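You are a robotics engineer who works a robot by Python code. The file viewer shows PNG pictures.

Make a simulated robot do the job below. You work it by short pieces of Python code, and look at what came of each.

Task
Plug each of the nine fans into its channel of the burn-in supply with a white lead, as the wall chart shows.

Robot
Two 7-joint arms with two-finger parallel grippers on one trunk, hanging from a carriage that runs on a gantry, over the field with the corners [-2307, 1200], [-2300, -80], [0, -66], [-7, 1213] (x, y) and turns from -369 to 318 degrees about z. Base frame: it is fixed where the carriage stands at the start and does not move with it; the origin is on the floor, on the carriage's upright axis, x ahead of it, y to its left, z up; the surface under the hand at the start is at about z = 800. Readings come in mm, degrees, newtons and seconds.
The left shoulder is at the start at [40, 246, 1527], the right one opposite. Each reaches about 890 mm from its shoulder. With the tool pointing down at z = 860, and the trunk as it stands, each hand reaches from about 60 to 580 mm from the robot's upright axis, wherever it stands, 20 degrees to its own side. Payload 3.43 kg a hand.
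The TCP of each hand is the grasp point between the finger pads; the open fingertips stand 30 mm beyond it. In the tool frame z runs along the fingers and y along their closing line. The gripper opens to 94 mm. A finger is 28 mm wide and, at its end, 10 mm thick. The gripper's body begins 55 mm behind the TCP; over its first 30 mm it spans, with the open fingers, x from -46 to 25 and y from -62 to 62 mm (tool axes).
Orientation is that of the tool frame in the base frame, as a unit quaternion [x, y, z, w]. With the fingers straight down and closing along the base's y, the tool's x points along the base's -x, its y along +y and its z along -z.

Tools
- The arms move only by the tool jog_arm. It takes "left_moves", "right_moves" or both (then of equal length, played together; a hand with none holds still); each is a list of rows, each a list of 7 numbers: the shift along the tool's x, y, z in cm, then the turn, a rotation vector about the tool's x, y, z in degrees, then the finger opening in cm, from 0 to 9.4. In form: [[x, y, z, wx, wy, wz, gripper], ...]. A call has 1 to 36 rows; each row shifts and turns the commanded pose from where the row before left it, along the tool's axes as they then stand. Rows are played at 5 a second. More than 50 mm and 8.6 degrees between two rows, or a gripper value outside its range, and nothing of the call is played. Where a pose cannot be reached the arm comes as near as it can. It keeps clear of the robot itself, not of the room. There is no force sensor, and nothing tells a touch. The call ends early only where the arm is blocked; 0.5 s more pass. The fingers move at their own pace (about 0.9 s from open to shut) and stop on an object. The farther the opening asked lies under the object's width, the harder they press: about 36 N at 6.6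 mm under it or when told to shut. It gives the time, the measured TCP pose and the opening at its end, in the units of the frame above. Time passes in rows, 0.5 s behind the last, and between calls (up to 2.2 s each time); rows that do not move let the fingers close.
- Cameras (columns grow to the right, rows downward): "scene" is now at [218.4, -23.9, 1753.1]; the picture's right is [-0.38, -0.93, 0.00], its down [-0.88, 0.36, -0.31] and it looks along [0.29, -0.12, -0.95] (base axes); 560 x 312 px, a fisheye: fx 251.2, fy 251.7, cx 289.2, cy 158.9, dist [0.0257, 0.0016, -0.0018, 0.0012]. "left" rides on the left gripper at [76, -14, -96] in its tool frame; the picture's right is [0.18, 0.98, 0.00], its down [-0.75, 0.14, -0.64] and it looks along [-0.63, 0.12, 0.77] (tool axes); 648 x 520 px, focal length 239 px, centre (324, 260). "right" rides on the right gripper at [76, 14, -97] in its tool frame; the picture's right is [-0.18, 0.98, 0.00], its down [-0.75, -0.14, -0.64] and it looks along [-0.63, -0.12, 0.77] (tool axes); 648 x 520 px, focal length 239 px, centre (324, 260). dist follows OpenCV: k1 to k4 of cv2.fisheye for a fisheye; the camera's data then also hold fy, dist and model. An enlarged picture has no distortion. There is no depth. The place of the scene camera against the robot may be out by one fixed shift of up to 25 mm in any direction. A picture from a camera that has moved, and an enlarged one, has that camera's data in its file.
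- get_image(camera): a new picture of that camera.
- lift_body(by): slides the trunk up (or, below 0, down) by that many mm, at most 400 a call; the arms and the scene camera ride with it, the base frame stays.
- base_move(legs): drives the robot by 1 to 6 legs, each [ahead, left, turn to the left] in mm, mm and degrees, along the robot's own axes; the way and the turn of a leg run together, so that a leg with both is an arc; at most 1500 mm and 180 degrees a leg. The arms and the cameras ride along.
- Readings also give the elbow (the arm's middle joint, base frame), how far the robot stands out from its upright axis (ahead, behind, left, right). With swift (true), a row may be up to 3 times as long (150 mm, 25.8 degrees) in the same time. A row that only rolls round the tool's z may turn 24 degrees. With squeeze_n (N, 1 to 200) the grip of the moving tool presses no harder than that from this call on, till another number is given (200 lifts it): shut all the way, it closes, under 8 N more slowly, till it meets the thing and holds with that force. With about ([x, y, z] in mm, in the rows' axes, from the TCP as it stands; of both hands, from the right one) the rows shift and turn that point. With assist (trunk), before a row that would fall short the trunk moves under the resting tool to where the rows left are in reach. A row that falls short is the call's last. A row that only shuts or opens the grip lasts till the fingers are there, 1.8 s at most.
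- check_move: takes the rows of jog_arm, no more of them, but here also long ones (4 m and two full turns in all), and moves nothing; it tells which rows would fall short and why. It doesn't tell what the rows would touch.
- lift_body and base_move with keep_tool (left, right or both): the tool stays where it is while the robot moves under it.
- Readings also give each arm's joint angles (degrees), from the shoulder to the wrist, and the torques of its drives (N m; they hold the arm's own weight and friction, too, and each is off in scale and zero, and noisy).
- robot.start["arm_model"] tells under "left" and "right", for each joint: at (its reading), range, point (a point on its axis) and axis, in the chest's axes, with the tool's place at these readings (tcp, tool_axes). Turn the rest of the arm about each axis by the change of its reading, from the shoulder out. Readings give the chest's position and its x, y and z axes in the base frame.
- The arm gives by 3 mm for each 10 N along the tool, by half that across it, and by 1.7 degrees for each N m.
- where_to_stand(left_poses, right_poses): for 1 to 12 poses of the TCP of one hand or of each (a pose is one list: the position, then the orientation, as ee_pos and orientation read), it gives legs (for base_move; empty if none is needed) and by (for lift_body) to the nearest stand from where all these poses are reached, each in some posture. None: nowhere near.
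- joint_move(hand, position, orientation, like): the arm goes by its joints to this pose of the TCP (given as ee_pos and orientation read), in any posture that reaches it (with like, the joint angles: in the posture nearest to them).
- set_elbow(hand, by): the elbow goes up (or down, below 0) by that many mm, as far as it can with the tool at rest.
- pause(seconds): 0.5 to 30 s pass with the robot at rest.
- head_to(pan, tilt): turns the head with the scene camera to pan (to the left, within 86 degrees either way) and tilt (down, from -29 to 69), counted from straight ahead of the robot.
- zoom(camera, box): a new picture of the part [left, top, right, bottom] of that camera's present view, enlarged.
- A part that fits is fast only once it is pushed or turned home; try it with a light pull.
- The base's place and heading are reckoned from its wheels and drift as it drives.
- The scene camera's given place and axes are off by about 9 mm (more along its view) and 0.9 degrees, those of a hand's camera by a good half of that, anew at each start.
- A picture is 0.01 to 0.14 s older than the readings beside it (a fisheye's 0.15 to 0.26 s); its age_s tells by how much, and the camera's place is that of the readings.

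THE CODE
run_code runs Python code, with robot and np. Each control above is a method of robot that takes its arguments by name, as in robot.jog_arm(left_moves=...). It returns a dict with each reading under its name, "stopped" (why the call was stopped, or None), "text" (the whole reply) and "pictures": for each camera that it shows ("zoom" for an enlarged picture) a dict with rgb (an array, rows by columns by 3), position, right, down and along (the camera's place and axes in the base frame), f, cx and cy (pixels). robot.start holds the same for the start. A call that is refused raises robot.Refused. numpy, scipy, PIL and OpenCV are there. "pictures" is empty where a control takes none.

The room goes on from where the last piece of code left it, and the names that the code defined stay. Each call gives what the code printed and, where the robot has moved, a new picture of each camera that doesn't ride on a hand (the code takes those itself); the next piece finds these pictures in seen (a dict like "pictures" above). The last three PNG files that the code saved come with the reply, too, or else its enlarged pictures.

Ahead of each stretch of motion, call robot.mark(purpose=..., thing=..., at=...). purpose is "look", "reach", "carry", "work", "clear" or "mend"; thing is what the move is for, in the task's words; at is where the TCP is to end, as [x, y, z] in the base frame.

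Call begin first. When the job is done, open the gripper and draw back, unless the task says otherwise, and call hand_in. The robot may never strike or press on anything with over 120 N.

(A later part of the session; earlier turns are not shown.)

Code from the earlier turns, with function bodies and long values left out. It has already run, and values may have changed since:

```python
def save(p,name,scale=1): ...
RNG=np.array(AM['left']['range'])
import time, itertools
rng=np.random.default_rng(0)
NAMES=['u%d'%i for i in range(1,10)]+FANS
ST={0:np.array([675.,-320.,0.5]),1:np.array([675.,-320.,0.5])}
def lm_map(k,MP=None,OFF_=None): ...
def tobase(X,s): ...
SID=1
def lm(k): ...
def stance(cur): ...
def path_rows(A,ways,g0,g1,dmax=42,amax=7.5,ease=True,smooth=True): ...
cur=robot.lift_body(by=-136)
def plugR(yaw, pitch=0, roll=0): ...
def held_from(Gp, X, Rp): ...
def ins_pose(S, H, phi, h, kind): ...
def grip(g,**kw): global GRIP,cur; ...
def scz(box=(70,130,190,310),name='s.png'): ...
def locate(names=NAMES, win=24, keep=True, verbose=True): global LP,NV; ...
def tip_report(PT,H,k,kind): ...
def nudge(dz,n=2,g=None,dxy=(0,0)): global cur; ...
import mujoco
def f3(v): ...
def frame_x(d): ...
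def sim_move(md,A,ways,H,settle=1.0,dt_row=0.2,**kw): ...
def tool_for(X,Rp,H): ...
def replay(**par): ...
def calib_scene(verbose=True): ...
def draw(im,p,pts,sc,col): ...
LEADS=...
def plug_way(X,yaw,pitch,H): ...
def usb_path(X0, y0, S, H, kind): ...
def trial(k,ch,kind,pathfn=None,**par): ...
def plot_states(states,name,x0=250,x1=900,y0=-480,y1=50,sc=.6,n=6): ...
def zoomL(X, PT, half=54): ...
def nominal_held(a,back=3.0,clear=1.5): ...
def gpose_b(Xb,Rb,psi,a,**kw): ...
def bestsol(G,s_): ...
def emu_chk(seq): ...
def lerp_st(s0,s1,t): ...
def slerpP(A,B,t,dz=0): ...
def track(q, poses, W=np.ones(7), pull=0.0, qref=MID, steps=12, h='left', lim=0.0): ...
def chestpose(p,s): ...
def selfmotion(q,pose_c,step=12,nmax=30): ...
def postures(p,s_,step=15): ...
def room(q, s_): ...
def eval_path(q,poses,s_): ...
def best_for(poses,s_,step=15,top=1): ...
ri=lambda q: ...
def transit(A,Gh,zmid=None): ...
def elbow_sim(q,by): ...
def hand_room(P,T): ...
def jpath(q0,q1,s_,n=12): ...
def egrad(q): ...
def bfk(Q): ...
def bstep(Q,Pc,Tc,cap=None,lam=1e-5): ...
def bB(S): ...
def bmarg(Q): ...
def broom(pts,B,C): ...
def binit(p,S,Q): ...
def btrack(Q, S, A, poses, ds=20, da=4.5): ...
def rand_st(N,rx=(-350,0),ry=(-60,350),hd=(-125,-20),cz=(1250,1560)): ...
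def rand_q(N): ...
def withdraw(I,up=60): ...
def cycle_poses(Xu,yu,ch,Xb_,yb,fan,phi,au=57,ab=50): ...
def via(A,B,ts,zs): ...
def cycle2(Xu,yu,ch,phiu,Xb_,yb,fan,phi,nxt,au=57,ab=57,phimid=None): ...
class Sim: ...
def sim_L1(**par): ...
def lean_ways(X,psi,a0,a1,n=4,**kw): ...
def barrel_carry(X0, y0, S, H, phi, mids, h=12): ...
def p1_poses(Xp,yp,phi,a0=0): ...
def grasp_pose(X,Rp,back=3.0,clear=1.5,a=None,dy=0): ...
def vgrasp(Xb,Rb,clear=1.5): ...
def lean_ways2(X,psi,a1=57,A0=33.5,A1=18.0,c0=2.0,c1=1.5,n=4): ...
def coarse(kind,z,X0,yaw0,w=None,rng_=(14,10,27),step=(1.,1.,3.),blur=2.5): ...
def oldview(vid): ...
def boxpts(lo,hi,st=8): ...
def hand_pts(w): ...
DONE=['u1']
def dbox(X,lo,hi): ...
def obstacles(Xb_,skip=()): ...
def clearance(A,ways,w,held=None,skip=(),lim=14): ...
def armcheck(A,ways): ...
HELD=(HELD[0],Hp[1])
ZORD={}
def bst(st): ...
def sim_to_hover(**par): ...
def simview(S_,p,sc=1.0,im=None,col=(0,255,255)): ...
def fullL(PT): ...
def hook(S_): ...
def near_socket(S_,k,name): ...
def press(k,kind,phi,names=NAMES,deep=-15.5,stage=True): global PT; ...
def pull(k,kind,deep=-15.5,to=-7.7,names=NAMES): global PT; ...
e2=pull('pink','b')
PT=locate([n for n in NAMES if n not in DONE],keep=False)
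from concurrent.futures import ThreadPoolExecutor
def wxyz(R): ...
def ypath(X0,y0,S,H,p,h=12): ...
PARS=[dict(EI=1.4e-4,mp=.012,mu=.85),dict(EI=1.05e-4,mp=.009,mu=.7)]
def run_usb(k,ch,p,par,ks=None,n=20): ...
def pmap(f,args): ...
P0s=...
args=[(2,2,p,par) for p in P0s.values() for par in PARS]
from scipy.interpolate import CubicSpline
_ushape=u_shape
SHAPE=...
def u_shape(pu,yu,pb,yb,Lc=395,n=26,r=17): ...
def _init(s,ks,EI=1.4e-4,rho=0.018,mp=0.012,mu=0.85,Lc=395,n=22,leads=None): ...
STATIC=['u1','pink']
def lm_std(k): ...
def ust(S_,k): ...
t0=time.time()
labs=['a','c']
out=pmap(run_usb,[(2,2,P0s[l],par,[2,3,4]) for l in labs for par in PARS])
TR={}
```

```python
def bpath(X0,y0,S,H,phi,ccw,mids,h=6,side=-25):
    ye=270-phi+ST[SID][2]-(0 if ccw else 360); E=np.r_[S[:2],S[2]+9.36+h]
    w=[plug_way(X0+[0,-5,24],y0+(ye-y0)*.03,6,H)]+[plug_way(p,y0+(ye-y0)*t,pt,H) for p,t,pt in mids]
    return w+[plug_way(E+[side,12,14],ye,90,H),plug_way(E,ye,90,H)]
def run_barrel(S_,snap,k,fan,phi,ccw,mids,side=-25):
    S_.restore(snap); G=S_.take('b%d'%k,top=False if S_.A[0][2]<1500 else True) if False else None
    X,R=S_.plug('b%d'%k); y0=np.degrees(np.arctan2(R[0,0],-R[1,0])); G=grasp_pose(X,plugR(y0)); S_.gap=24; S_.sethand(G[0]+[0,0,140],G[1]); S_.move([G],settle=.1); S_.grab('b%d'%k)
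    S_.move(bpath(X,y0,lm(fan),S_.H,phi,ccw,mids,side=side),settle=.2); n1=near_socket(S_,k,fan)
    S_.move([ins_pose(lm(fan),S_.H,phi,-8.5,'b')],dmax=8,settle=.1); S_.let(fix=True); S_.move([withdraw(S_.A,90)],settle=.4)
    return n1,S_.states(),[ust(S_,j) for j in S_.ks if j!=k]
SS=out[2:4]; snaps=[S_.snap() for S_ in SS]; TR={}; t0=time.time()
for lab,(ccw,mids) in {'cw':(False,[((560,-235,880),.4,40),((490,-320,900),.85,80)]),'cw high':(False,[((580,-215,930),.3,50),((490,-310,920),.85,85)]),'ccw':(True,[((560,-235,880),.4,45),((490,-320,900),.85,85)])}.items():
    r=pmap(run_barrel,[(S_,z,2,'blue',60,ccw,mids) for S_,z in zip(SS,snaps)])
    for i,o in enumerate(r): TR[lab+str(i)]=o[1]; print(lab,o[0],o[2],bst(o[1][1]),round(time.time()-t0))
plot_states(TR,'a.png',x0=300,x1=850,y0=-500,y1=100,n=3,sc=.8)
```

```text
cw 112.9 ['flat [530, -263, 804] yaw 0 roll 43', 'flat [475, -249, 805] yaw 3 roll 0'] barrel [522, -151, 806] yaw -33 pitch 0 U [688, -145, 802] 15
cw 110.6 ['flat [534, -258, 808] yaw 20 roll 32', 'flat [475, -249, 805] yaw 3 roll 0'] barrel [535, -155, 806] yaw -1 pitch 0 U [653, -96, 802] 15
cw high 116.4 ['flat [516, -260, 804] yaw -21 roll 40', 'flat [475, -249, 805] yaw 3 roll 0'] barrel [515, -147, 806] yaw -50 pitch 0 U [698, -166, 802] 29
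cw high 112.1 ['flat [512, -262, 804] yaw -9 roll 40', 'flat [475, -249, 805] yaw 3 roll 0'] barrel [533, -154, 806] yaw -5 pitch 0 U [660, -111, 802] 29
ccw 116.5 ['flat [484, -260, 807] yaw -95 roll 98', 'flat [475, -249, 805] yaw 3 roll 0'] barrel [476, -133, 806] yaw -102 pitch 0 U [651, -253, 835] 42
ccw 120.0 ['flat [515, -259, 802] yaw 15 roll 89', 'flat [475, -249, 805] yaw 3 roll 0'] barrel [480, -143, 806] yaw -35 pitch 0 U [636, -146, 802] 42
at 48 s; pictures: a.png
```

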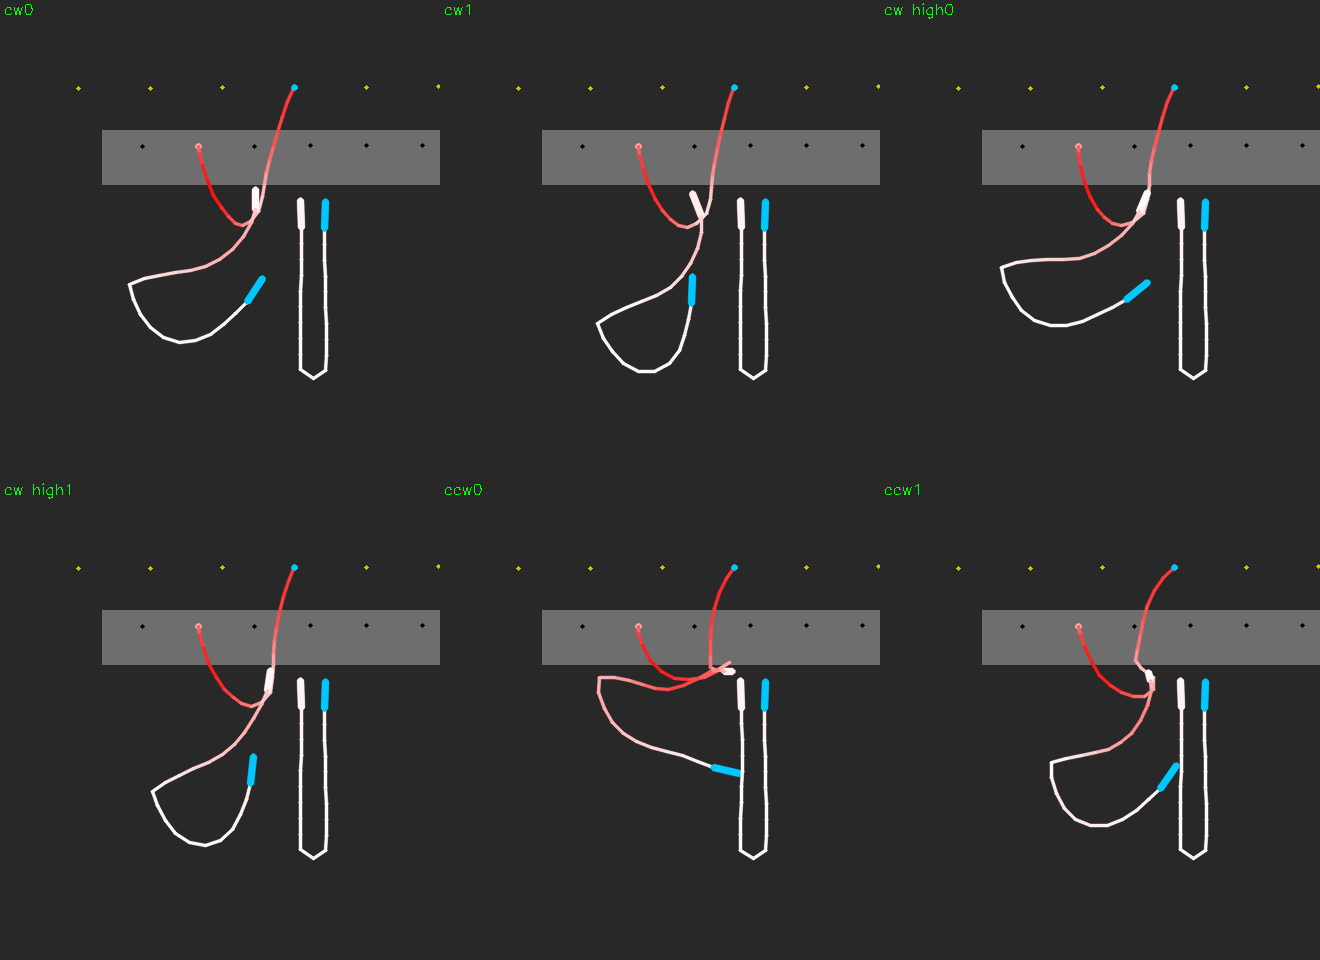

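```python
def cont_usb(S_,snap,k,ch,p):
    S_.restore(snap); G=S_.take('u%d'%k); X0,R0=S_.plug('u%d'%k); y0=np.degrees(np.arctan2(R0[0,0],-R0[1,0]))
    S_.move(ypath(X0,y0,lm('u%d'%ch),S_.H,p),settle=.2); n1=near_socket(S_,k,'u%d'%ch); S_.move([ins_pose(lm('u%d'%ch),S_.H,0,-8.5,'u')],dmax=8,settle=.1); S_.let(fix=True); S_.move([withdraw(S_.A,80)],settle=.4); return S_.states(),S_.snap()
P0s['s']=(0,-20,0,20,0,-265,-10,70,0); P0s['geo']=(-5,-25,-15,15,5,-255,-50,55,0)
TR={}; t0=time.time(); SN={}
for lab in ('d','c','b','s','geo'):
    r=pmap(cont_usb,[(S_,z,3,3,P0s[lab]) for S_,z in zip(SS,snaps)])
    for i,o in enumerate(r): TR[lab+str(i)]=o[0]; SN[lab,i]=o[1]; print(lab,'L2',bst(o[0][0]),'| L3',bst(o[0][1]),round(time.time()-t0))
plot_states(TR,'a.png',x0=300,x1=850,y0=-420,y1=60,n=4,sc=.7)
```

```text
d L2 barrel [565, -201, 804] yaw 157 pitch 44 U [415, -307, 895] | L3 barrel [533, -169, 806] yaw 136 pitch 3 U [354, -302, 857] 12
d L2 barrel [579, -199, 806] yaw 176 pitch 21 U [542, -177, 894] | L3 barrel [412, -76, 806] yaw -134 pitch 0 U [578, -138, 890] 12
c L2 barrel [571, -209, 804] yaw 157 pitch 46 U [420, -284, 921] | L3 barrel [524, -165, 806] yaw 143 pitch 3 U [356, -296, 876] 25
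c L2 barrel [579, -205, 805] yaw 171 pitch 25 U [530, -182, 903] | L3 barrel [418, -70, 806] yaw -146 pitch 0 U [562, -138, 893] 25
b L2 barrel [518, -265, 845] yaw -153 pitch 8 U [446, -262, 946] | L3 barrel [537, -165, 806] yaw 123 pitch 0 U [369, -298, 883] 36
b L2 barrel [509, -208, 806] yaw -150 pitch 16 U [641, -177, 802] | L3 barrel [410, -80, 806] yaw -121 pitch 0 U [626, -173, 804] 36
s L2 barrel [553, -218, 805] yaw -137 pitch 24 U [743, -270, 806] | L3 barrel [510, -134, 806] yaw -113 pitch 0 U [703, -258, 830] 47
s L2 barrel [559, -239, 806] yaw -140 pitch 41 U [638, -173, 804] | L3 barrel [416, -75, 806] yaw -129 pitch 0 U [626, -171, 812] 47
geo L2 barrel [553, -229, 805] yaw -140 pitch 34 U [737, -268, 814] | L3 barrel [510, -130, 806] yaw -121 pitch 0 U [705, -257, 832] 55
geo L2 barrel [559, -254, 801] yaw -89 pitch 77 U [662, -169, 802] | L3 barrel [414, -79, 806] yaw -119 pitch 0 U [629, -171, 818] 55
at 48 s; pictures: a.png
```

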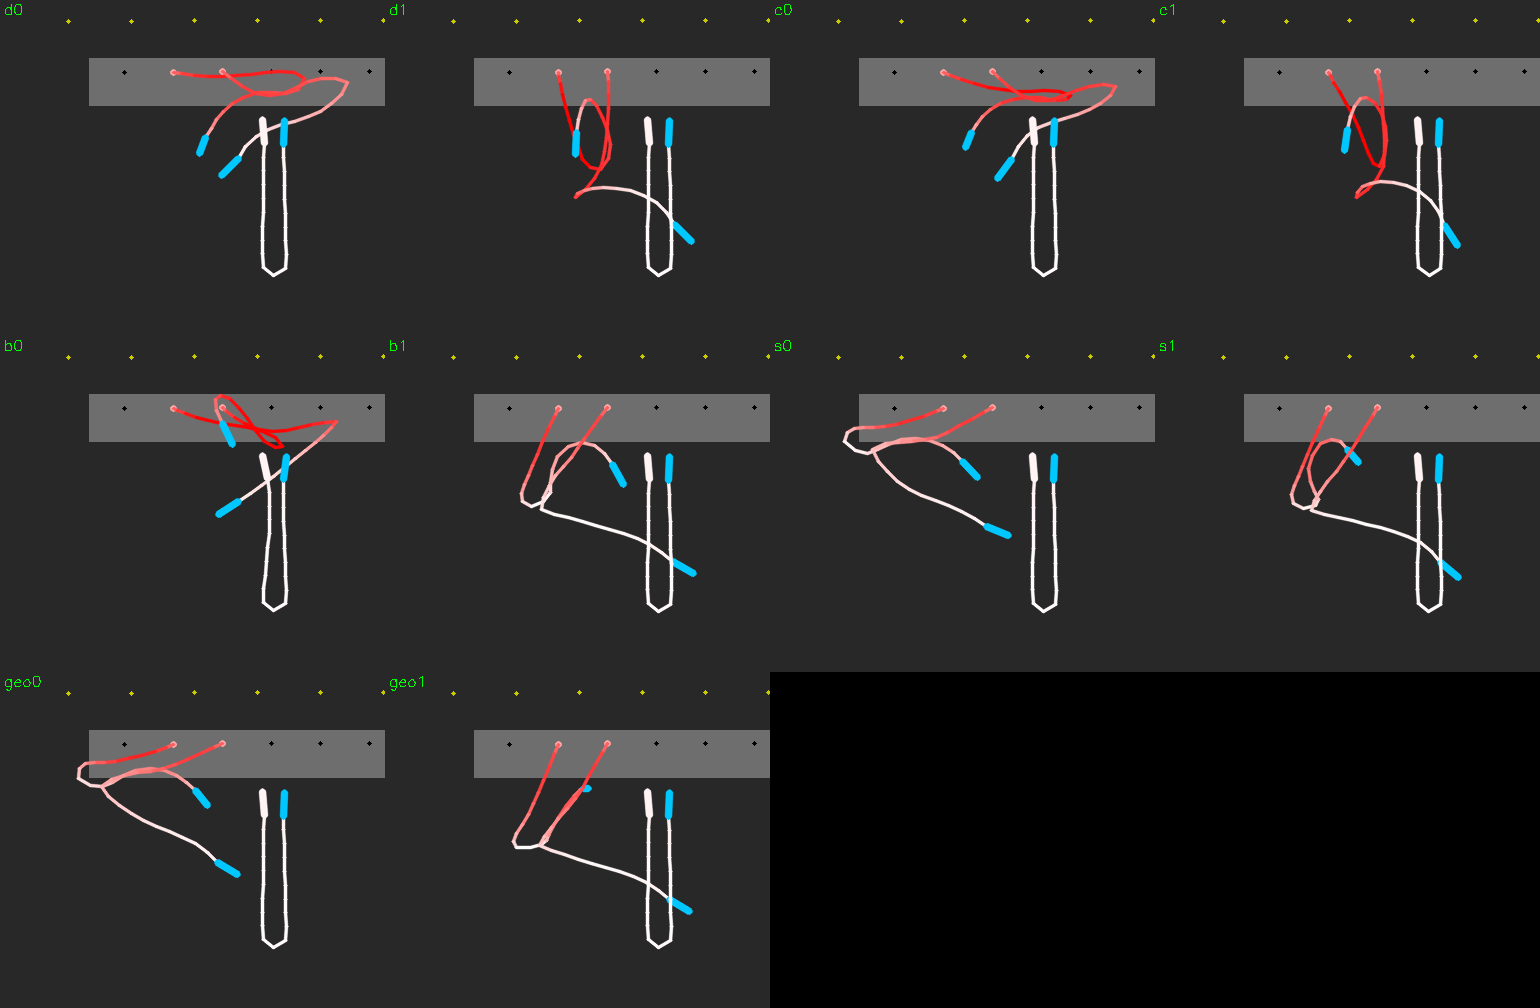

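```python
def yaw_of(R): return np.degrees(np.arctan2(R[0,0],-R[1,0]))
def pst(S_,nm): X,R=S_.plug(nm); return '%s %s y%d p%d r%d'%(nm,ri(X),yaw_of(R),np.degrees(np.arcsin(-R[2,0])),np.degrees(np.arctan2(R[2,1],R[2,2])))
def seqI(par,mids,ccw=False):
    S_=Sim([2,3,4],**par); G=S_.take('b2'); X,R=S_.plug('b2')
    S_.move(bpath(X,yaw_of(R),lm('blue'),S_.H,60,ccw,mids),settle=.2); n1=near_socket(S_,2,'blue')
    S_.move([ins_pose(lm('blue'),S_.H,60,-8.5,'b')],dmax=8,settle=.1); S_.let(fix=True); S_.move([withdraw(S_.A,90)],settle=.4); return S_
TR={}; t0=time.time(); SI={}
for lab,mids in {'I low':[((540,-200,850),.15,15),((480,-310,885),.7,65)],'I late':[((530,-215,860),.05,20),((478,-330,885),.45,75)],'I west':[((480,-170,850),.05,20),((430,-290,885),.5,70)]}.items():
    r=pmap(seqI,[(par,mids) for par in PARS])
    for i,S_ in enumerate(r): TR[lab+str(i)]=S_.states(); SI[lab,i]=S_; print(lab,[pst(S_,n_) for n_ in ('u2','u3','b3','u4')],round(time.time()-t0))
plot_states(TR,'a.png',x0=300,x1=850,y0=-500,y1=100,n=3,sc=.8)
```

```text
I low ['u2 [677, -160, 805] y61 p0 r0', 'u3 [564, -185, 805] y0 p2 r0', 'b3 [533, -152, 806] y-9 p0 r0', 'u4 [475, -249, 805] y3 p0 r0'] 9
I low ['u2 [678, -160, 805] y62 p0 r0', 'u3 [565, -184, 805] y0 p2 r0', 'b3 [533, -152, 806] y-8 p0 r0', 'u4 [475, -249, 805] y3 p0 r0'] 9
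I late ['u2 [676, -159, 805] y61 p0 r0', 'u3 [566, -182, 805] y2 p2 r0', 'b3 [533, -152, 806] y-9 p0 r0', 'u4 [475, -249, 805] y3 p0 r0'] 17
I late ['u2 [677, -159, 805] y62 p0 r0', 'u3 [566, -183, 805] y2 p2 r0', 'b3 [533, -152, 806] y-7 p0 r0', 'u4 [475, -249, 805] y3 p0 r0'] 17
I west ['u2 [675, -159, 805] y61 p0 r0', 'u3 [565, -182, 805] y0 p2 r0', 'b3 [533, -152, 806] y-9 p0 r0', 'u4 [475, -249, 805] y3 p0 r0'] 26
I west ['u2 [676, -159, 805] y62 p0 r0', 'u3 [564, -183, 805] y0 p2 r0', 'b3 [533, -152, 806] y-8 p0 r0', 'u4 [475, -249, 805] y3 p0 r0'] 26
at 48 s; pictures: a.png
```

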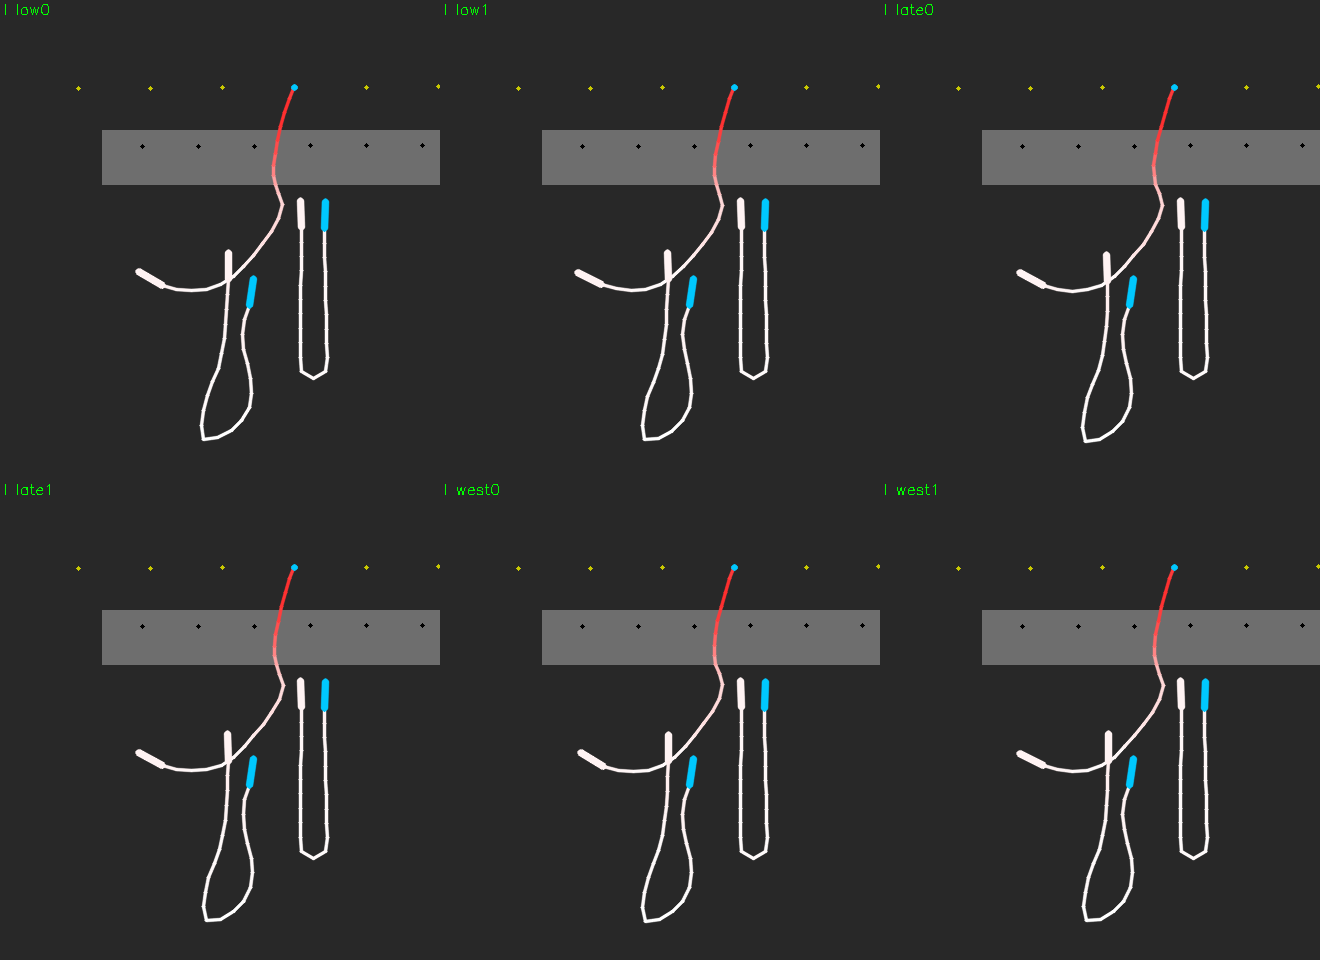

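```python
def s_usb(S_,k,ch,p):
    G=S_.take('u%d'%k); X0,R0=S_.plug('u%d'%k)
    S_.move(ypath(X0,yaw_of(R0),lm('u%d'%ch),S_.H,p),settle=.2); S_.move([ins_pose(lm('u%d'%ch),S_.H,0,0,'u')],dmax=8,settle=.1); n=[near_socket(S_,j,'u%d'%ch) for j in S_.ks]
    S_.move([ins_pose(lm('u%d'%ch),S_.H,0,-8.5,'u')],dmax=8,settle=.1); S_.let(fix=True); S_.move([withdraw(S_.A,110)],settle=.4); return min(n)
def s_bar(S_,k,fan,phi,ccw,mids,side=-25):
    G=S_.take('b%d'%k); X,R=S_.plug('b%d'%k); y0=yaw_of(R)
    S_.move(bpath(X,y0,lm(fan),S_.H,phi,ccw,mids,side=side),settle=.2); n=[near_socket(S_,j,fan) for j in S_.ks]
    S_.move([ins_pose(lm(fan),S_.H,phi,-8.5,'b')],dmax=8,settle=.1); S_.let(fix=True); S_.move([withdraw(S_.A,110)],settle=.4); return min(n)
SS=[SI['I late',0],SI['I late',1]]; snapI=[S_.snap() for S_ in SS]; TR={}; t0=time.time(); SN={}
def stepfrom(S_,z,f,*a): S_.restore(z); n=f(S_,*a); return n,S_.states(),S_.snap(),[pst(S_,e+str(j)) for j in S_.ks for e in 'ub' if not S_.d.eq_active[S_.m.equality(e+str(j)).id]]
for lab,a_ in {'U3 c':(3,3,P0s['c']),'U3 d':(3,3,P0s['d']),'U3 geo':(3,3,P0s['geo']),'U2 s':(2,2,(0,-20,-30,20,0,-265,-20,70,0)),'U2 high':(2,2,(30,-30,-30,30,40,-290,-40,80,20))}.items():
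    r=pmap(stepfrom,[(S_,z,s_usb)+a_ for S_,z in zip(SS,snapI)])
    for i,o in enumerate(r): TR[lab+str(i)]=o[1]; SN[lab,i]=o[2]; print(lab,o[0],o[3],round(time.time()-t0))
plot_states(TR,'a.png',x0=300,x1=850,y0=-470,y1=80,n=4,sc=.7)
```

```text
U3 c 51.8 ['u2 [679, -156, 805] y97 p0 r0', 'b3 [503, -138, 806] y-106 p0 r0', 'u4 [475, -249, 805] y3 p0 r0', 'b4 [443, -248, 806] y-2 p0 r0'] 8
U3 c 49.2 ['u2 [681, -153, 805] y95 p0 r0', 'b3 [499, -143, 806] y-99 p0 r0', 'u4 [475, -249, 805] y3 p0 r0', 'b4 [443, -248, 806] y-2 p0 r0'] 8
U3 d 33.4 ['u2 [678, -156, 805] y112 p0 r0', 'b3 [539, -148, 806] y125 p0 r90', 'u4 [475, -249, 805] y3 p0 r0', 'b4 [443, -248, 806] y-3 p0 r0'] 18
U3 d 53.3 ['u2 [681, -153, 805] y101 p0 r0', 'b3 [546, -152, 806] y109 p0 r90', 'u4 [475, -249, 805] y3 p0 r0', 'b4 [442, -248, 806] y-4 p0 r0'] 18
U3 geo 52.0 ['u2 [665, -184, 806] y74 p0 r0', 'b3 [509, -136, 806] y-85 p0 r0', 'u4 [475, -249, 805] y3 p0 r0', 'b4 [443, -248, 806] y-2 p0 r0'] 24
U3 geo 49.9 ['u2 [665, -188, 806] y67 p0 r0', 'b3 [505, -137, 806] y-85 p0 r0', 'u4 [475, -249, 805] y3 p0 r0', 'b4 [443, -248, 806] y-2 p0 r0'] 24
U2 s 64.5 ['u3 [575, -259, 821] y-14 p21 r-3', 'b3 [516, -146, 806] y-50 p0 r0', 'u4 [475, -249, 805] y3 p0 r0', 'b4 [443, -248, 806] y-2 p0 r0'] 33
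U2 s 64.1 ['u3 [563, -259, 806] y-16 p23 r-3', 'b3 [532, -153, 806] y-10 p0 r0', 'u4 [475, -249, 805] y3 p0 r0', 'b4 [443, -248, 806] y-2 p0 r0'] 33
U2 high 66.8 ['u3 [596, -268, 833] y-1 p3 r-1', 'b3 [514, -142, 806] y-60 p0 r0', 'u4 [475, -249, 805] y3 p0 r0', 'b4 [443, -248, 806] y-2 p0 r0'] 42
U2 high 65.1 ['u3 [595, -260, 819] y-3 p22 r-21', 'b3 [516, -147, 806] y-49 p0 r0', 'u4 [475, -249, 805] y3 p0 r0', 'b4 [443, -248, 806] y-2 p0 r0'] 42
at 48 s; pictures: a.png
```

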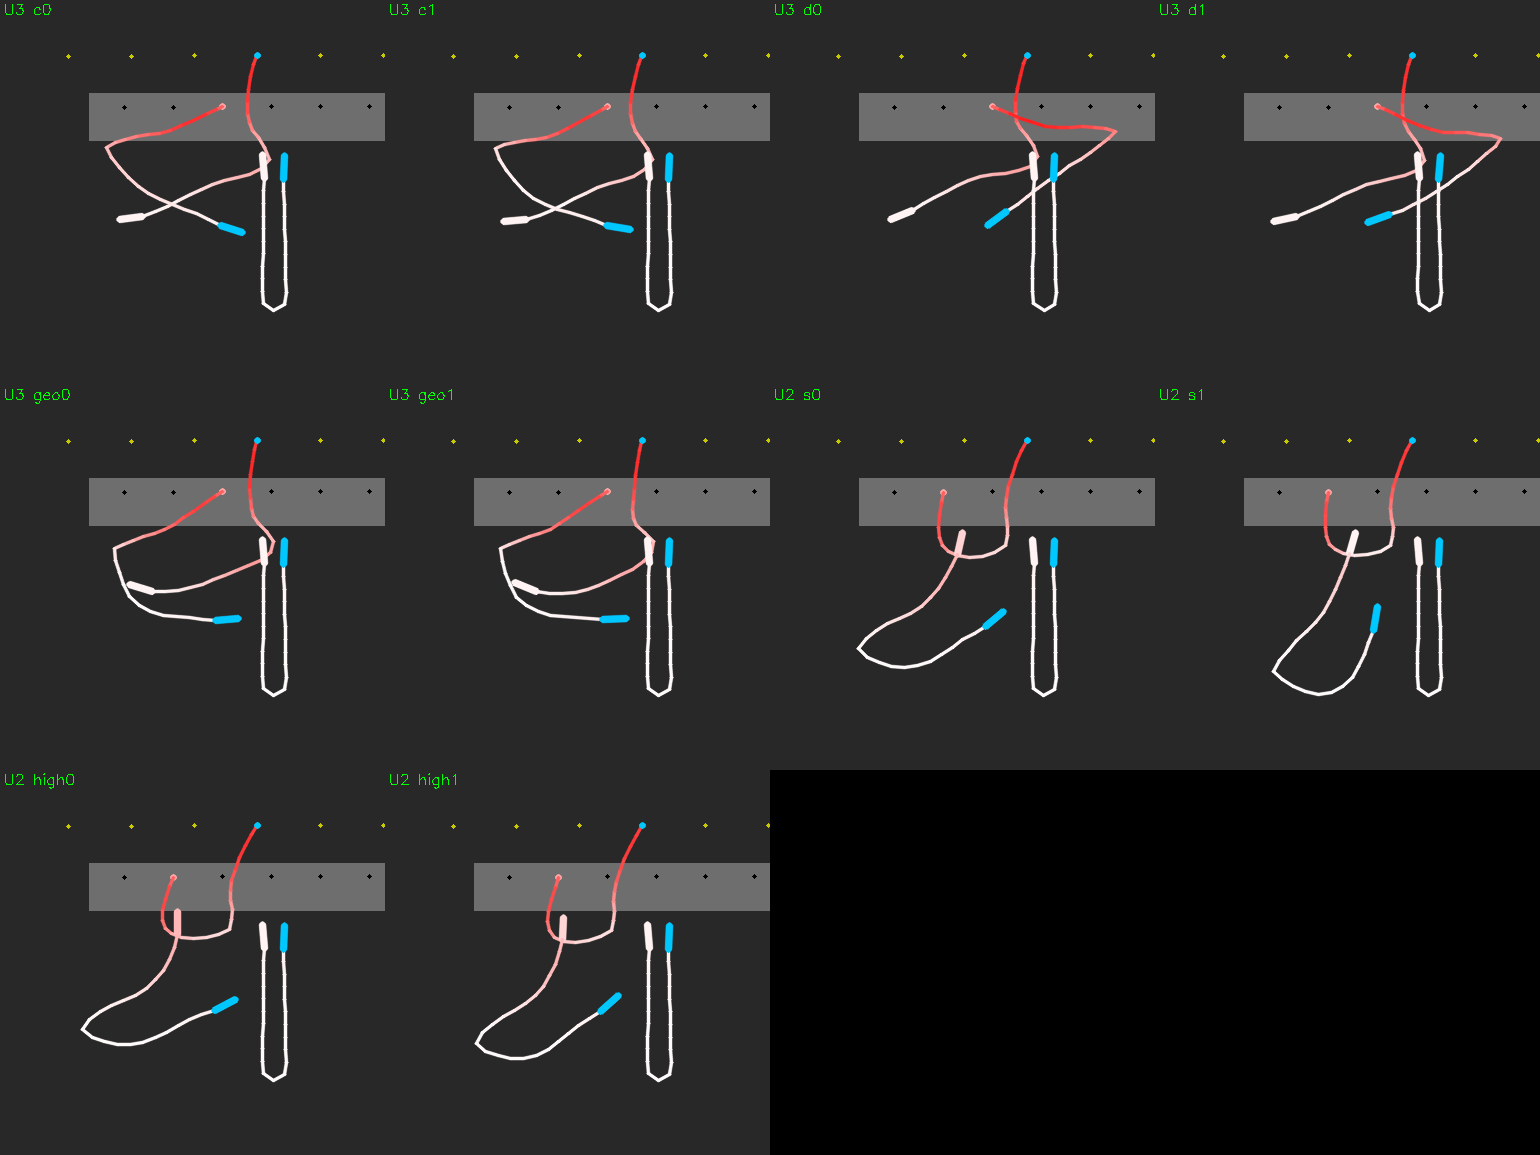

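```python
import inspect
ps=robot.get_image(camera='scene')['pictures']['scene']; save(ps,'s0.png',2.2)
z=scz()
pl_=robot.get_image(camera='left')['pictures']['left']; save(pl_,'l0.png',1.6)
print({k:v for k,v in cur.items() if k not in('text','pictures')})
print([m for m in dir(Sim) if not m.startswith('__')])
```

```text
{'stopped': None, 'time': 48.3, 'left_ee_pos': [646.5, -367.3, 864.3], 'left_orientation': [0.475, 0.833, -0.144, 0.246], 'left_grip_width': 23.8, 'left_joint angles': [40.1, -7.8, 61.5, 57.8, 19.5, -47.6, -67.4], 'left_joint torques': [20.52, 2.43, -7.76, 3.96, -1.51, 0.3, -0.18], 'left_elbow': [297.1, -120.3, 1141.5], 'right_ee_pos': [-157.0, -222.6, 893.4], 'right_orientation': [0.579, 0.815, -0.001, 0.0], 'right_grip_width': 93.8, 'right_joint angles': [-24.8, 25.4, -32.4, 126.7, 70.4, -96.3, -30.3], 'right_joint torques': [0.31, 2.65, 1.38, 7.09, 0.06, 0.12, -0.03], 'right_elbow': [-385.9, 1.9, 1097.0], "left joints allow a turn about the tool's z of": [310.0, -330.0], 'trunk travel left (down, up)': [-544.0, 237.0], 'robot x, y, heading': [-8.1, 57.0, -70.7], 'stands out': [651.0, 144.0, 524.0, 455.0], 'chest position': [-7.8, 60.1, 1391.8], 'chest axes': [[0.3283, -0.9446, 0.0], [0.9446, 0.3283, -0.0001], [0.0001, 0.0, 1.0]], 'head pan, tilt': [-22.2, 71.9]}
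['grab', 'let', 'move', 'plug', 'restore', 'sethand', 'setm', 'snap', 'state', 'states', 'take', 'wait']
at 48 s; pictures: s0.png, s.png, l0.png
```

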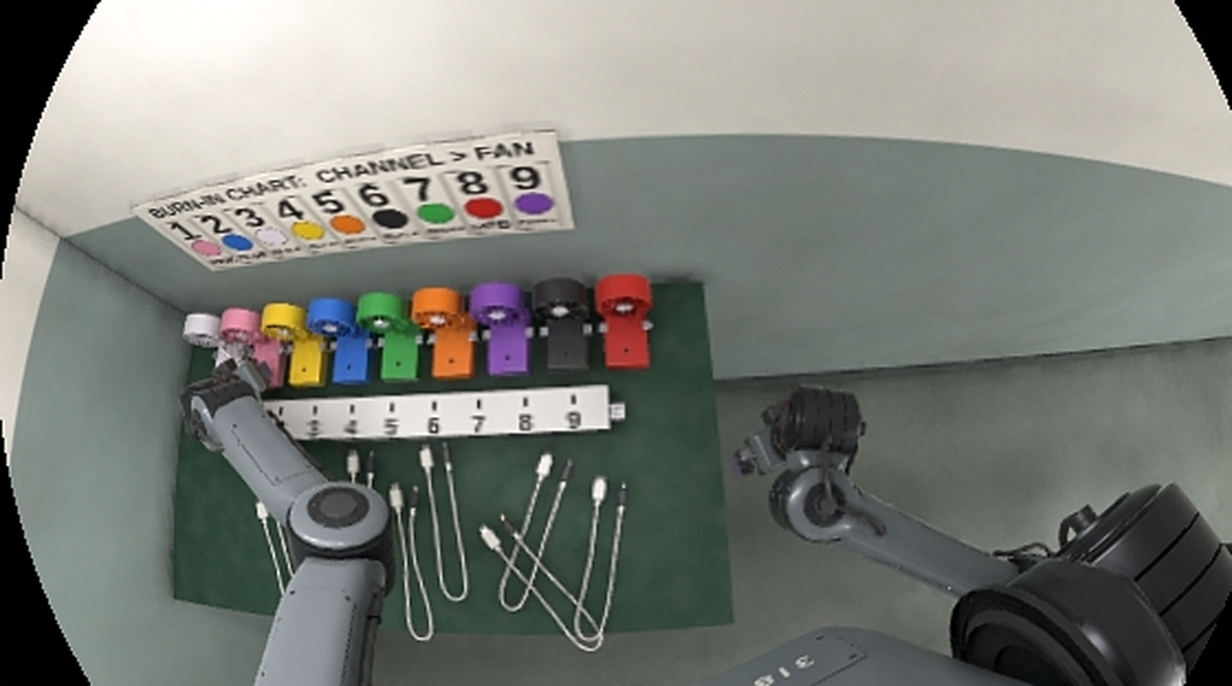

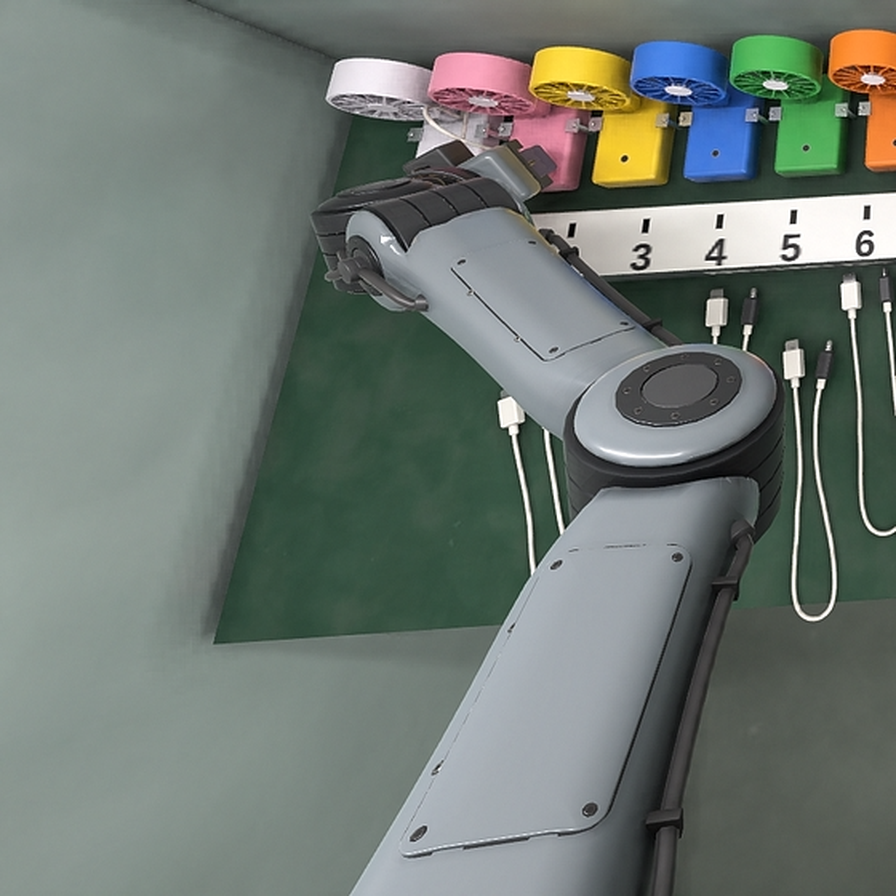

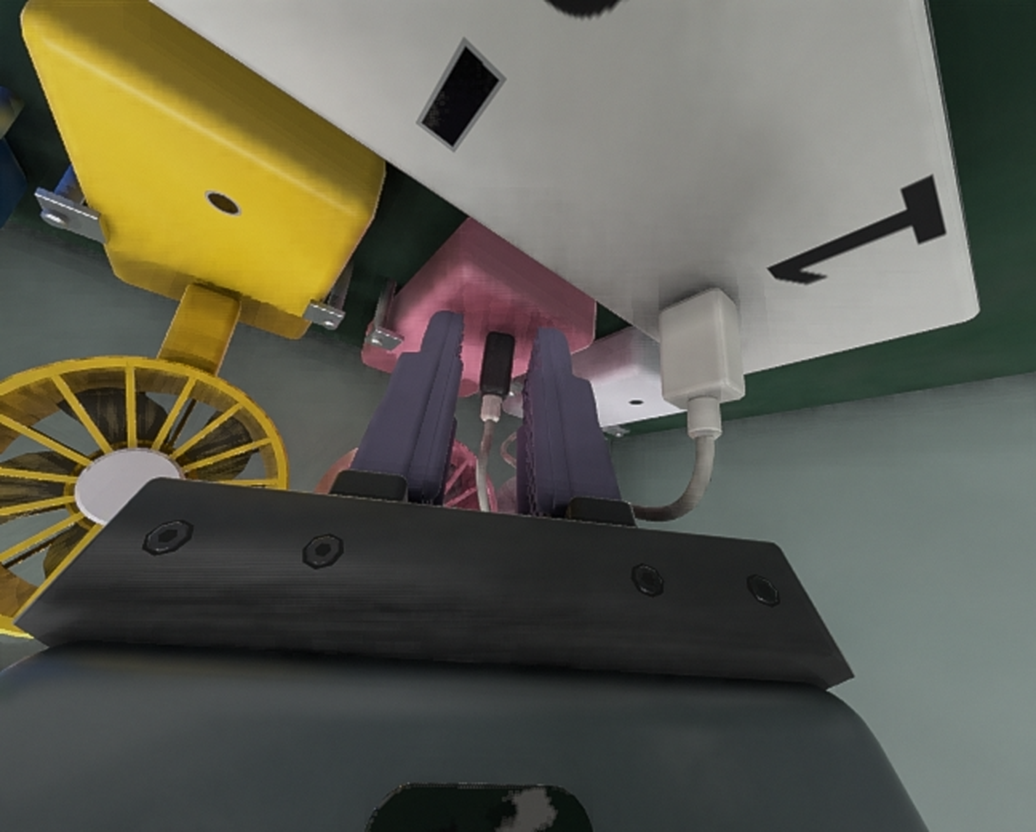

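```python
print(LEADS)
X=np.array([626,-173,806.]); Rp=plugR(11); G=grasp_pose(X,Rp,a=57); Gh=(G[0]+[0,0,24],G[1]); Hn=held_from(G,X,Rp)
W=withdraw(PT,70)
w1=[W]+transit(W,Gh)
print('to hover',armcheck(PT,w1), clearance(PT,w1,24))
mids=[((530,-215,860),.05,20),((478,-330,885),.45,75)]
for phi in (50,60,75,90):
    w2=bpath(X,11,lm('blue'),Hn,phi,False,mids)
    print(phi,armcheck(PT,w1+[G]+w2+[ins_pose(lm('blue'),Hn,phi,-12,'b')]), clearance(G,w2,12,Hn))
```

```text
{2: ((660.5, -169), 19, (626, -173), 11), 3: ((562.4, -154.9), -1.5, (533, -151.4), -10.3), 4: ((474.9, -249.1), 3.5, (443, -248), -3), 5: ((395, -203), 8, (362, -200), -6), 6: ((347, -255), 8, (313, -258), 8), 7: ((258, -138), 42, (232, -157), 40), 8: ((160, -240), -20, (130, -228), -20), 9: ((85, -205), -7, (53, -195), -8), 1: ((735.8, -181), -5.5, (701.8, -177.7), -5.5)}
to hover margin 4 step 4 end [53, 10, 122, 72, 74, -84, -19] {('finger', 'pink'): (2.9, 0.0)}
50 margin -20 step 6 end [15, -23, 26, 80, 31, -45, -39] {('finger', 'bench'): (11.5, 0.0), ('plug', 'bench'): (10.0, 0.0), ('plug', 'fan'): (6.4, 0.99)}
60 margin -20 step 6 end [15, -22, 30, 82, 22, -50, -44] {('finger', 'bench'): (11.1, 0.0), ('plug', 'bench'): (9.7, 0.0), ('plug', 'fan'): (6.4, 0.99)}
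75 margin -16 step 5 end [17, -22, 39, 83, 9, -58, -54] {('finger', 'bench'): (10.8, 0.0), ('plug', 'bench'): (9.4, 0.0), ('plug', 'fan'): (6.4, 0.99)}
90 margin -7 step 5 end [22, -21, 48, 80, 1, -66, -68] {('finger', 'bench'): (10.5, 0.0), ('plug', 'bench'): (9.1, 0.0), ('plug', 'fan'): (6.4, 0.99)}
at 48 s; pictures: none, as the robot has not moved
```

```python
import time
def seqposes(A,ways,dmax=42,amax=7.5): return path_rows(A,ways,0,0,dmax=dmax,amax=amax,ease=False)[1]
def search(A,pl,N=3000,top=12,**kw):
    S=rand_st(N,**kw); Q,ok=binit(A,S,rand_q(N)); S,Q=S[ok],Q[ok]
    qq,ms,sp=btrack(Q,S,A,pl); m=ms[-1]-np.maximum(sp-9,0)*2; o=np.argsort(-m)
    for i in o[:top]: print(round(m[i]),'st',ri(S[i]),'q0',ri(Q[i]),'end',ri(qq[-1,i]),'sp',round(sp[i]))
    return S[o],Q[o],m[o]
t0=time.time()
for phi in (60,90):
    w2=bpath(X,11,lm('blue'),Hn,phi,False,mids)+[ins_pose(lm('blue'),Hn,phi,-12,'b')]
    print(phi); r=search(Gh,[G]+seqposes(G,w2),N=2500,rx=(-400,0))
print(time.time()-t0)
```

```text
60
22 st [-220, 213, -88, 1298] q0 [35, 37, 113, 37, -27, -69, 103] end [37, 45, -12, 40, -38, -34, 56] sp 7
20 st [-167, 267, -96, 1278] q0 [45, 30, 117, 61, -14, -79, 89] end [26, 45, 6, 51, -38, -45, 55] sp 5
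20 st [-151, 112, -84, 1390] q0 [18, 30, 113, 33, -56, -57, 124] end [18, 50, -28, 64, -29, -30, 78] sp 8
17 st [-216, 9, -59, 1294] q0 [51, 19, 97, 45, 0, -81, 71] end [31, 22, -1, 62, -39, -52, 34] sp 6
15 st [-128, 168, -95, 1383] q0 [12, 29, 120, 40, -62, -54, 134] end [6, 55, -16, 66, -29, -31, 84] sp 7
14 st [-167, -32, -52, 1372] q0 [49, 15, 102, 39, 8, -76, 55] end [24, 12, -2, 62, -24, -50, 17] sp 8
14 st [-212, 31, -52, 1269] q0 [45, 24, 70, 26, -48, -59, 130] end [54, 27, -46, 48, -45, -32, 65] sp 9
13 st [-148, 18, -70, 1353] q0 [41, 18, 118, 57, -36, -86, 94] end [17, 44, -21, 77, -36, -39, 69] sp 5
12 st [-125, 344, -123, 1276] q0 [135, 104, 101, 42, 64, -23, -25] end [70, 42, 117, 54, 42, -22, -119] sp 6
11 st [-80, 177, -76, 1374] q0 [55, 8, 119, 66, 15, -76, 45] end [27, 6, 12, 57, 2, -51, 1] sp 6
11 st [-72, 297, -103, 1275] q0 [55, 25, 118, 81, 33, -85, 43] end [19, 23, 33, 71, -11, -66, 19] sp 6
10 st [-105, 96, -66, 1423] q0 [43, 10, 113, 47, -15, -71, 73] end [30, 21, -26, 49, -18, -37, 44] sp 7
90
20 st [-39, 165, -100, 1467] q0 [4, 19, 118, 37, -63, -39, 132] end [2, 52, -23, 59, -22, -9, 61] sp 8
19 st [-36, 229, -96, 1397] q0 [26, 13, 123, 62, -62, -61, 129] end [17, 49, -21, 57, -34, -17, 57] sp 6
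19 st [-177, 28, -60, 1316] q0 [40, 17, 94, 44, -49, -73, 119] end [45, 33, -31, 45, -54, -19, 34] sp 7
19 st [-55, 104, -85, 1462] q0 [8, 18, 101, 38, -64, -37, 134] end [18, 48, -40, 59, -24, -10, 58] sp 8
17 st [-140, 339, -119, 1281] q0 [127, 104, 130, 43, 57, -6, -37] end [55, 50, 108, 28, 47, -42, -126] sp 8
17 st [-50, 334, -106, 1313] q0 [45, 22, 129, 75, -34, -77, 104] end [21, 49, 5, 46, -47, -26, 43] sp 6
17 st [-112, 188, -92, 1417] q0 [12, 27, 107, 33, -57, -43, 132] end [25, 48, -29, 41, -35, -5, 49] sp 8
16 st [-20, 290, -97, 1326] q0 [48, 10, 126, 81, -45, -77, 110] end [25, 45, -11, 56, -44, -28, 52] sp 6
16 st [-203, 42, -62, 1276] q0 [53, 14, 96, 55, 2, -84, 72] end [42, 21, 15, 43, -55, -53, 2] sp 6
15 st [-185, 250, -101, 1256] q0 [33, 38, 126, 55, -41, -80, 116] end [24, 56, 16, 37, -58, -25, 31] sp 7
15 st [-76, 225, -90, 1433] q0 [25, 19, 115, 42, -46, -54, 114] end [37, 37, -32, 25, -34, -6, 40] sp 13
13 st [-70, 150, -86, 1468] q0 [31, 19, 133, 44, -29, -68, 81] end [22, 34, -15, 40, -33, -15, 30] sp 9
2.4659247398376465
at 48 s; pictures: none, as the robot has not moved
```

```python
def bbase(Q,S0,S1,A,n=14):
    m=np.full(len(Q),999.); sp=np.zeros(len(Q))
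    for i in range(n):
        S=S0+(S1-S0)*(i+1)/n; B=bB(S); C=S[:,[0,1,3]]; Pc=((A[0]-C)[:,None]@B)[:,0]; Tc=B.transpose(0,2,1)@A[1]; Q0=Q
        Q,e,_=bstep(Q,Pc,Tc); Q,e,pts=bstep(Q,Pc,Tc); Q=np.clip(Q,RNG[:,0]-1,RNG[:,1]+1)
        m=np.minimum(m,np.minimum(bmarg(Q),broom(pts,B,C))); m[e>8]=-2; sp=np.maximum(sp,np.abs(Q-Q0).max(1))
    return Q,m,sp
def belbow(Q,by,S,n=30):
    Q=Q.copy(); p0,t0,pts,ax=bfk(Q); zt=pts[:,3,2]+by; act=np.abs(by)>2; B=bB(S); C=S[:,[0,1,3]]
    for it in range(n):
        i=np.where(act)[0]
        if not len(i): break
        p,t,pts,ax=bfk(Q[i]); J=np.concatenate([np.cross(ax,p[:,None]-pts)/300,ax],2)
        nv=np.linalg.svd(J)[0][:,:,-1]; gz=(np.cross(ax[:,:3],pts[:,3:4]-pts[:,:3])[:,:,2]*nv[:,:3]).sum(1); rem=zt[i]-pts[:,3,2]
        Qn=Q[i]+nv*np.clip(np.degrees(rem/np.where(np.abs(gz)<1e-6,1e-6,gz)),-5,5)[:,None]
        for _ in range(2): Qn,e,pn=bstep(Qn,p0[i],t0[i])
        good=(np.abs(gz)>8)&(bmarg(Qn)>5)&(broom(pn,B[i],C[i])>5)
        Q[i[good]]=Qn[good]; act[i[~good|(np.abs(rem)<2)]]=False
    return Q,bfk(Q)[2][:,3,2]-(zt-by)
def runplan(Q,S,A,segs,trace=False):
    # segs: ('p',ways) ('b',S1) ('e',by)
    m=np.full(len(Q),999.); tr=[]
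    for sg in segs:
        if sg[0]=='p':
            pl=seqposes(A,sg[1]); qq,ms,sp=btrack(Q,S,A,pl); Q=qq[-1]; mm=ms[-1]-np.maximum(sp-9,0)*2; A=sg[1][-1]
        elif sg[0]=='b': Q,mm,sp=bbase(Q,S,sg[1],A); mm=mm-np.maximum(sp-12,0)*2; S=sg[1]
        else: Q,got=belbow(Q,sg[1],S); mm=np.where(np.abs(got-sg[1])<6,99,-1)
        m=np.minimum(m,mm); tr.append((mm,Q))
    return (m,Q,tr) if trace else (m,Q)
def hov(G,h=24): return (G[0]+[0,0,h],G[1])
def leg_b(X,y,fan,phi,ccw,mids,side=-25):
    X=np.array([X[0],X[1],806.]); G=grasp_pose(X,plugR(y),a=57); H=held_from(G,X,plugR(y))
    return G,[G],bpath(X,y,lm(fan),H,phi,ccw,mids,side=side)+[ins_pose(lm(fan),H,phi,-12,'b')]
def leg_u(X,y,ch,p):
    X=np.array([X[0],X[1],805.5]); G=grasp_pose(X,plugR(y),a=57); H=held_from(G,X,plugR(y))
    return G,[G],ypath(X,y,lm(ch),H,p)+[ins_pose(lm(ch),H,0,-12,'u')]
S0=np.array(stance(cur)); q0=np.array(cur['left_joint angles'])
GB2,g1,c1=leg_b((626,-173),11,'blue',60,False,mids); W0=withdraw(PT,70); W1=withdraw(c1[-1],70)
GU3,g2,c2=leg_u((565,-183),0,'u3',P0s['d'])
N=4000; t0=time.time()
S1=rand_st(N,rx=(-350,0),ry=(-60,330),hd=(-110,-45),cz=(1260,1480)); e1=rng.choice([0,1],N)*rng.uniform(-120,120,N)
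Qs=np.tile(q0,(N,1)); Ss=np.tile(S0,(N,1))
for order in (0,1):
    T1=('p',transit(W0,hov(GB2)))
    segs=[('p',[W0])]+([('b',S1),T1] if order==0 else [T1,('b',S1)])+[('e',e1),('p',g1),('p',c1),('p',[W1]+transit(W1,hov(GU3))),('p',g2),('p',c2)]
    m,Q,tr=runplan(Qs,Ss,PT,segs,True); m1=np.min([t[0] for t in tr[1:6]],0)
    print('order',order)
    for i in np.argsort(-m1)[:8]: print(ri(S1[i]),round(e1[i]),[int(t[0][i]) for t in tr],ri(tr[4][1][i]),ri(tr[5][1][i]),ri(tr[7][1][i]))
print(time.time()-t0)
```

```text
order 0
[-134, 222, -89, 1306] -50 [10, 12, 15, 99, 26, 19, 18, 23, -73] [53, 27, 120, 61, 28, -77, 40] [25, 17, 28, 64, -6, -60, 3] [50, 19, 113, 67, 28, -88, 40]
[-228, 27, -74, 1311] -27 [10, 12, 22, 99, 28, 14, 11, 20, -449] [43, 40, 118, 31, 26, -75, 41] [24, 7, 43, 73, -12, -66, -18] [43, 31, 108, 43, 30, -90, 35]
[-188, 39, -69, 1365] -28 [10, 11, 18, 99, 27, 23, 18, 26, -423] [43, 31, 118, 30, 16, -70, 46] [21, 10, 23, 64, -15, -54, -2] [43, 22, 110, 43, 14, -84, 45]
[-187, -20, -66, 1331] -54 [10, 11, 17, 99, 27, 13, -1, 1, -57] [43, 23, 111, 47, -6, -84, 69] [14, 29, 4, 75, -41, -49, 44] [18, 44, 49, 14, -76, -16, 150]
[-156, -1, -67, 1401] -42 [10, 11, 16, 99, 27, 17, -1, -10, -676] [37, 25, 119, 34, -5, -74, 62] [13, 29, -6, 68, -28, -41, 42] [19, 38, 92, 3, -56, -50, 111]
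[-162, -50, -69, 1406] -53 [10, 11, 14, 99, 15, 15, 0, -10, -676] [23, 34, 121, 18, -28, -69, 83] [11, 48, -27, 75, -27, -30, 69] [9, 50, -13, 19, -50, 46, 173]
[-143, -27, -72, 1401] -23 [10, 11, 15, 99, 19, 18, 11, 18, -1] [37, 31, 128, 39, 25, -79, 30] [6, 4, 33, 80, -19, -54, -2] [35, 21, 121, 52, 6, -92, 44]
[-159, 44, -58, 1342] -71 [10, 11, 20, 99, 32, 14, 2, 11, -676] [44, 12, 100, 43, -19, -73, 85] [37, 26, -31, 57, -34, -40, 55] [28, 30, 47, 23, -68, -29, 148]
order 1
[-162, 225, -98, 1322] -57 [10, 4, 8, 99, 15, 15, 16, 15, -52] [38, 36, 131, 52, -2, -77, 69] [12, 37, 25, 60, -32, -49, 42] [33, 30, 131, 54, -38, -85, 98]
[-167, 101, -90, 1360] -64 [10, 4, 6, 99, 11, 11, 5, 7, -21] [25, 34, 135, 41, -34, -77, 94] [-2, 49, 4, 73, -35, -35, 70] [-9, 40, 71, 25, -72, -5, 158]
[-161, -4, -77, 1341] -31 [10, 4, 8, 99, 22, 10, 6, 11, -2] [41, 30, 120, 53, 30, -88, 32] [9, 4, 41, 87, -24, -63, 0] [39, 21, 116, 63, 13, -100, 44]
[-113, 236, -95, 1291] -48 [10, 4, 10, 99, 26, 12, 15, 19, -676] [52, 26, 121, 70, 24, -82, 45] [18, 22, 29, 71, -17, -63, 20] [49, 18, 117, 76, 14, -93, 52]
[-147, -1, -54, 1338] -46 [10, 4, 11, 99, 29, 12, 9, 21, -676] [52, 9, 102, 49, 19, -78, 45] [23, 6, 3, 69, -18, -58, 9] [48, 2, 96, 58, 12, -90, 50]
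[-188, 39, -69, 1365] -28 [10, 4, 11, 99, 27, 24, 18, 26, -460] [43, 31, 118, 30, 16, -70, 46] [21, 9, 24, 64, -14, -55, -3] [43, 22, 110, 43, 15, -84, 44]
[-134, 222, -89, 1306] -50 [10, 4, 11, 99, 27, 18, 18, 23, -676] [53, 26, 120, 62, 24, -78, 44] [24, 19, 25, 64, -12, -60, 12] [49, 18, 114, 68, 19, -88, 47]
[-85, -47, -64, 1451] -37 [10, 4, 11, 99, 23, 5, 9, -4, -9] [34, 17, 124, 41, -10, -78, 58] [8, 32, -24, 75, -18, -37, 51] [3, 31, 35, 28, -69, 4, 152]
30.409046173095703
at 48 s; pictures: none, as the robot has not moved
```

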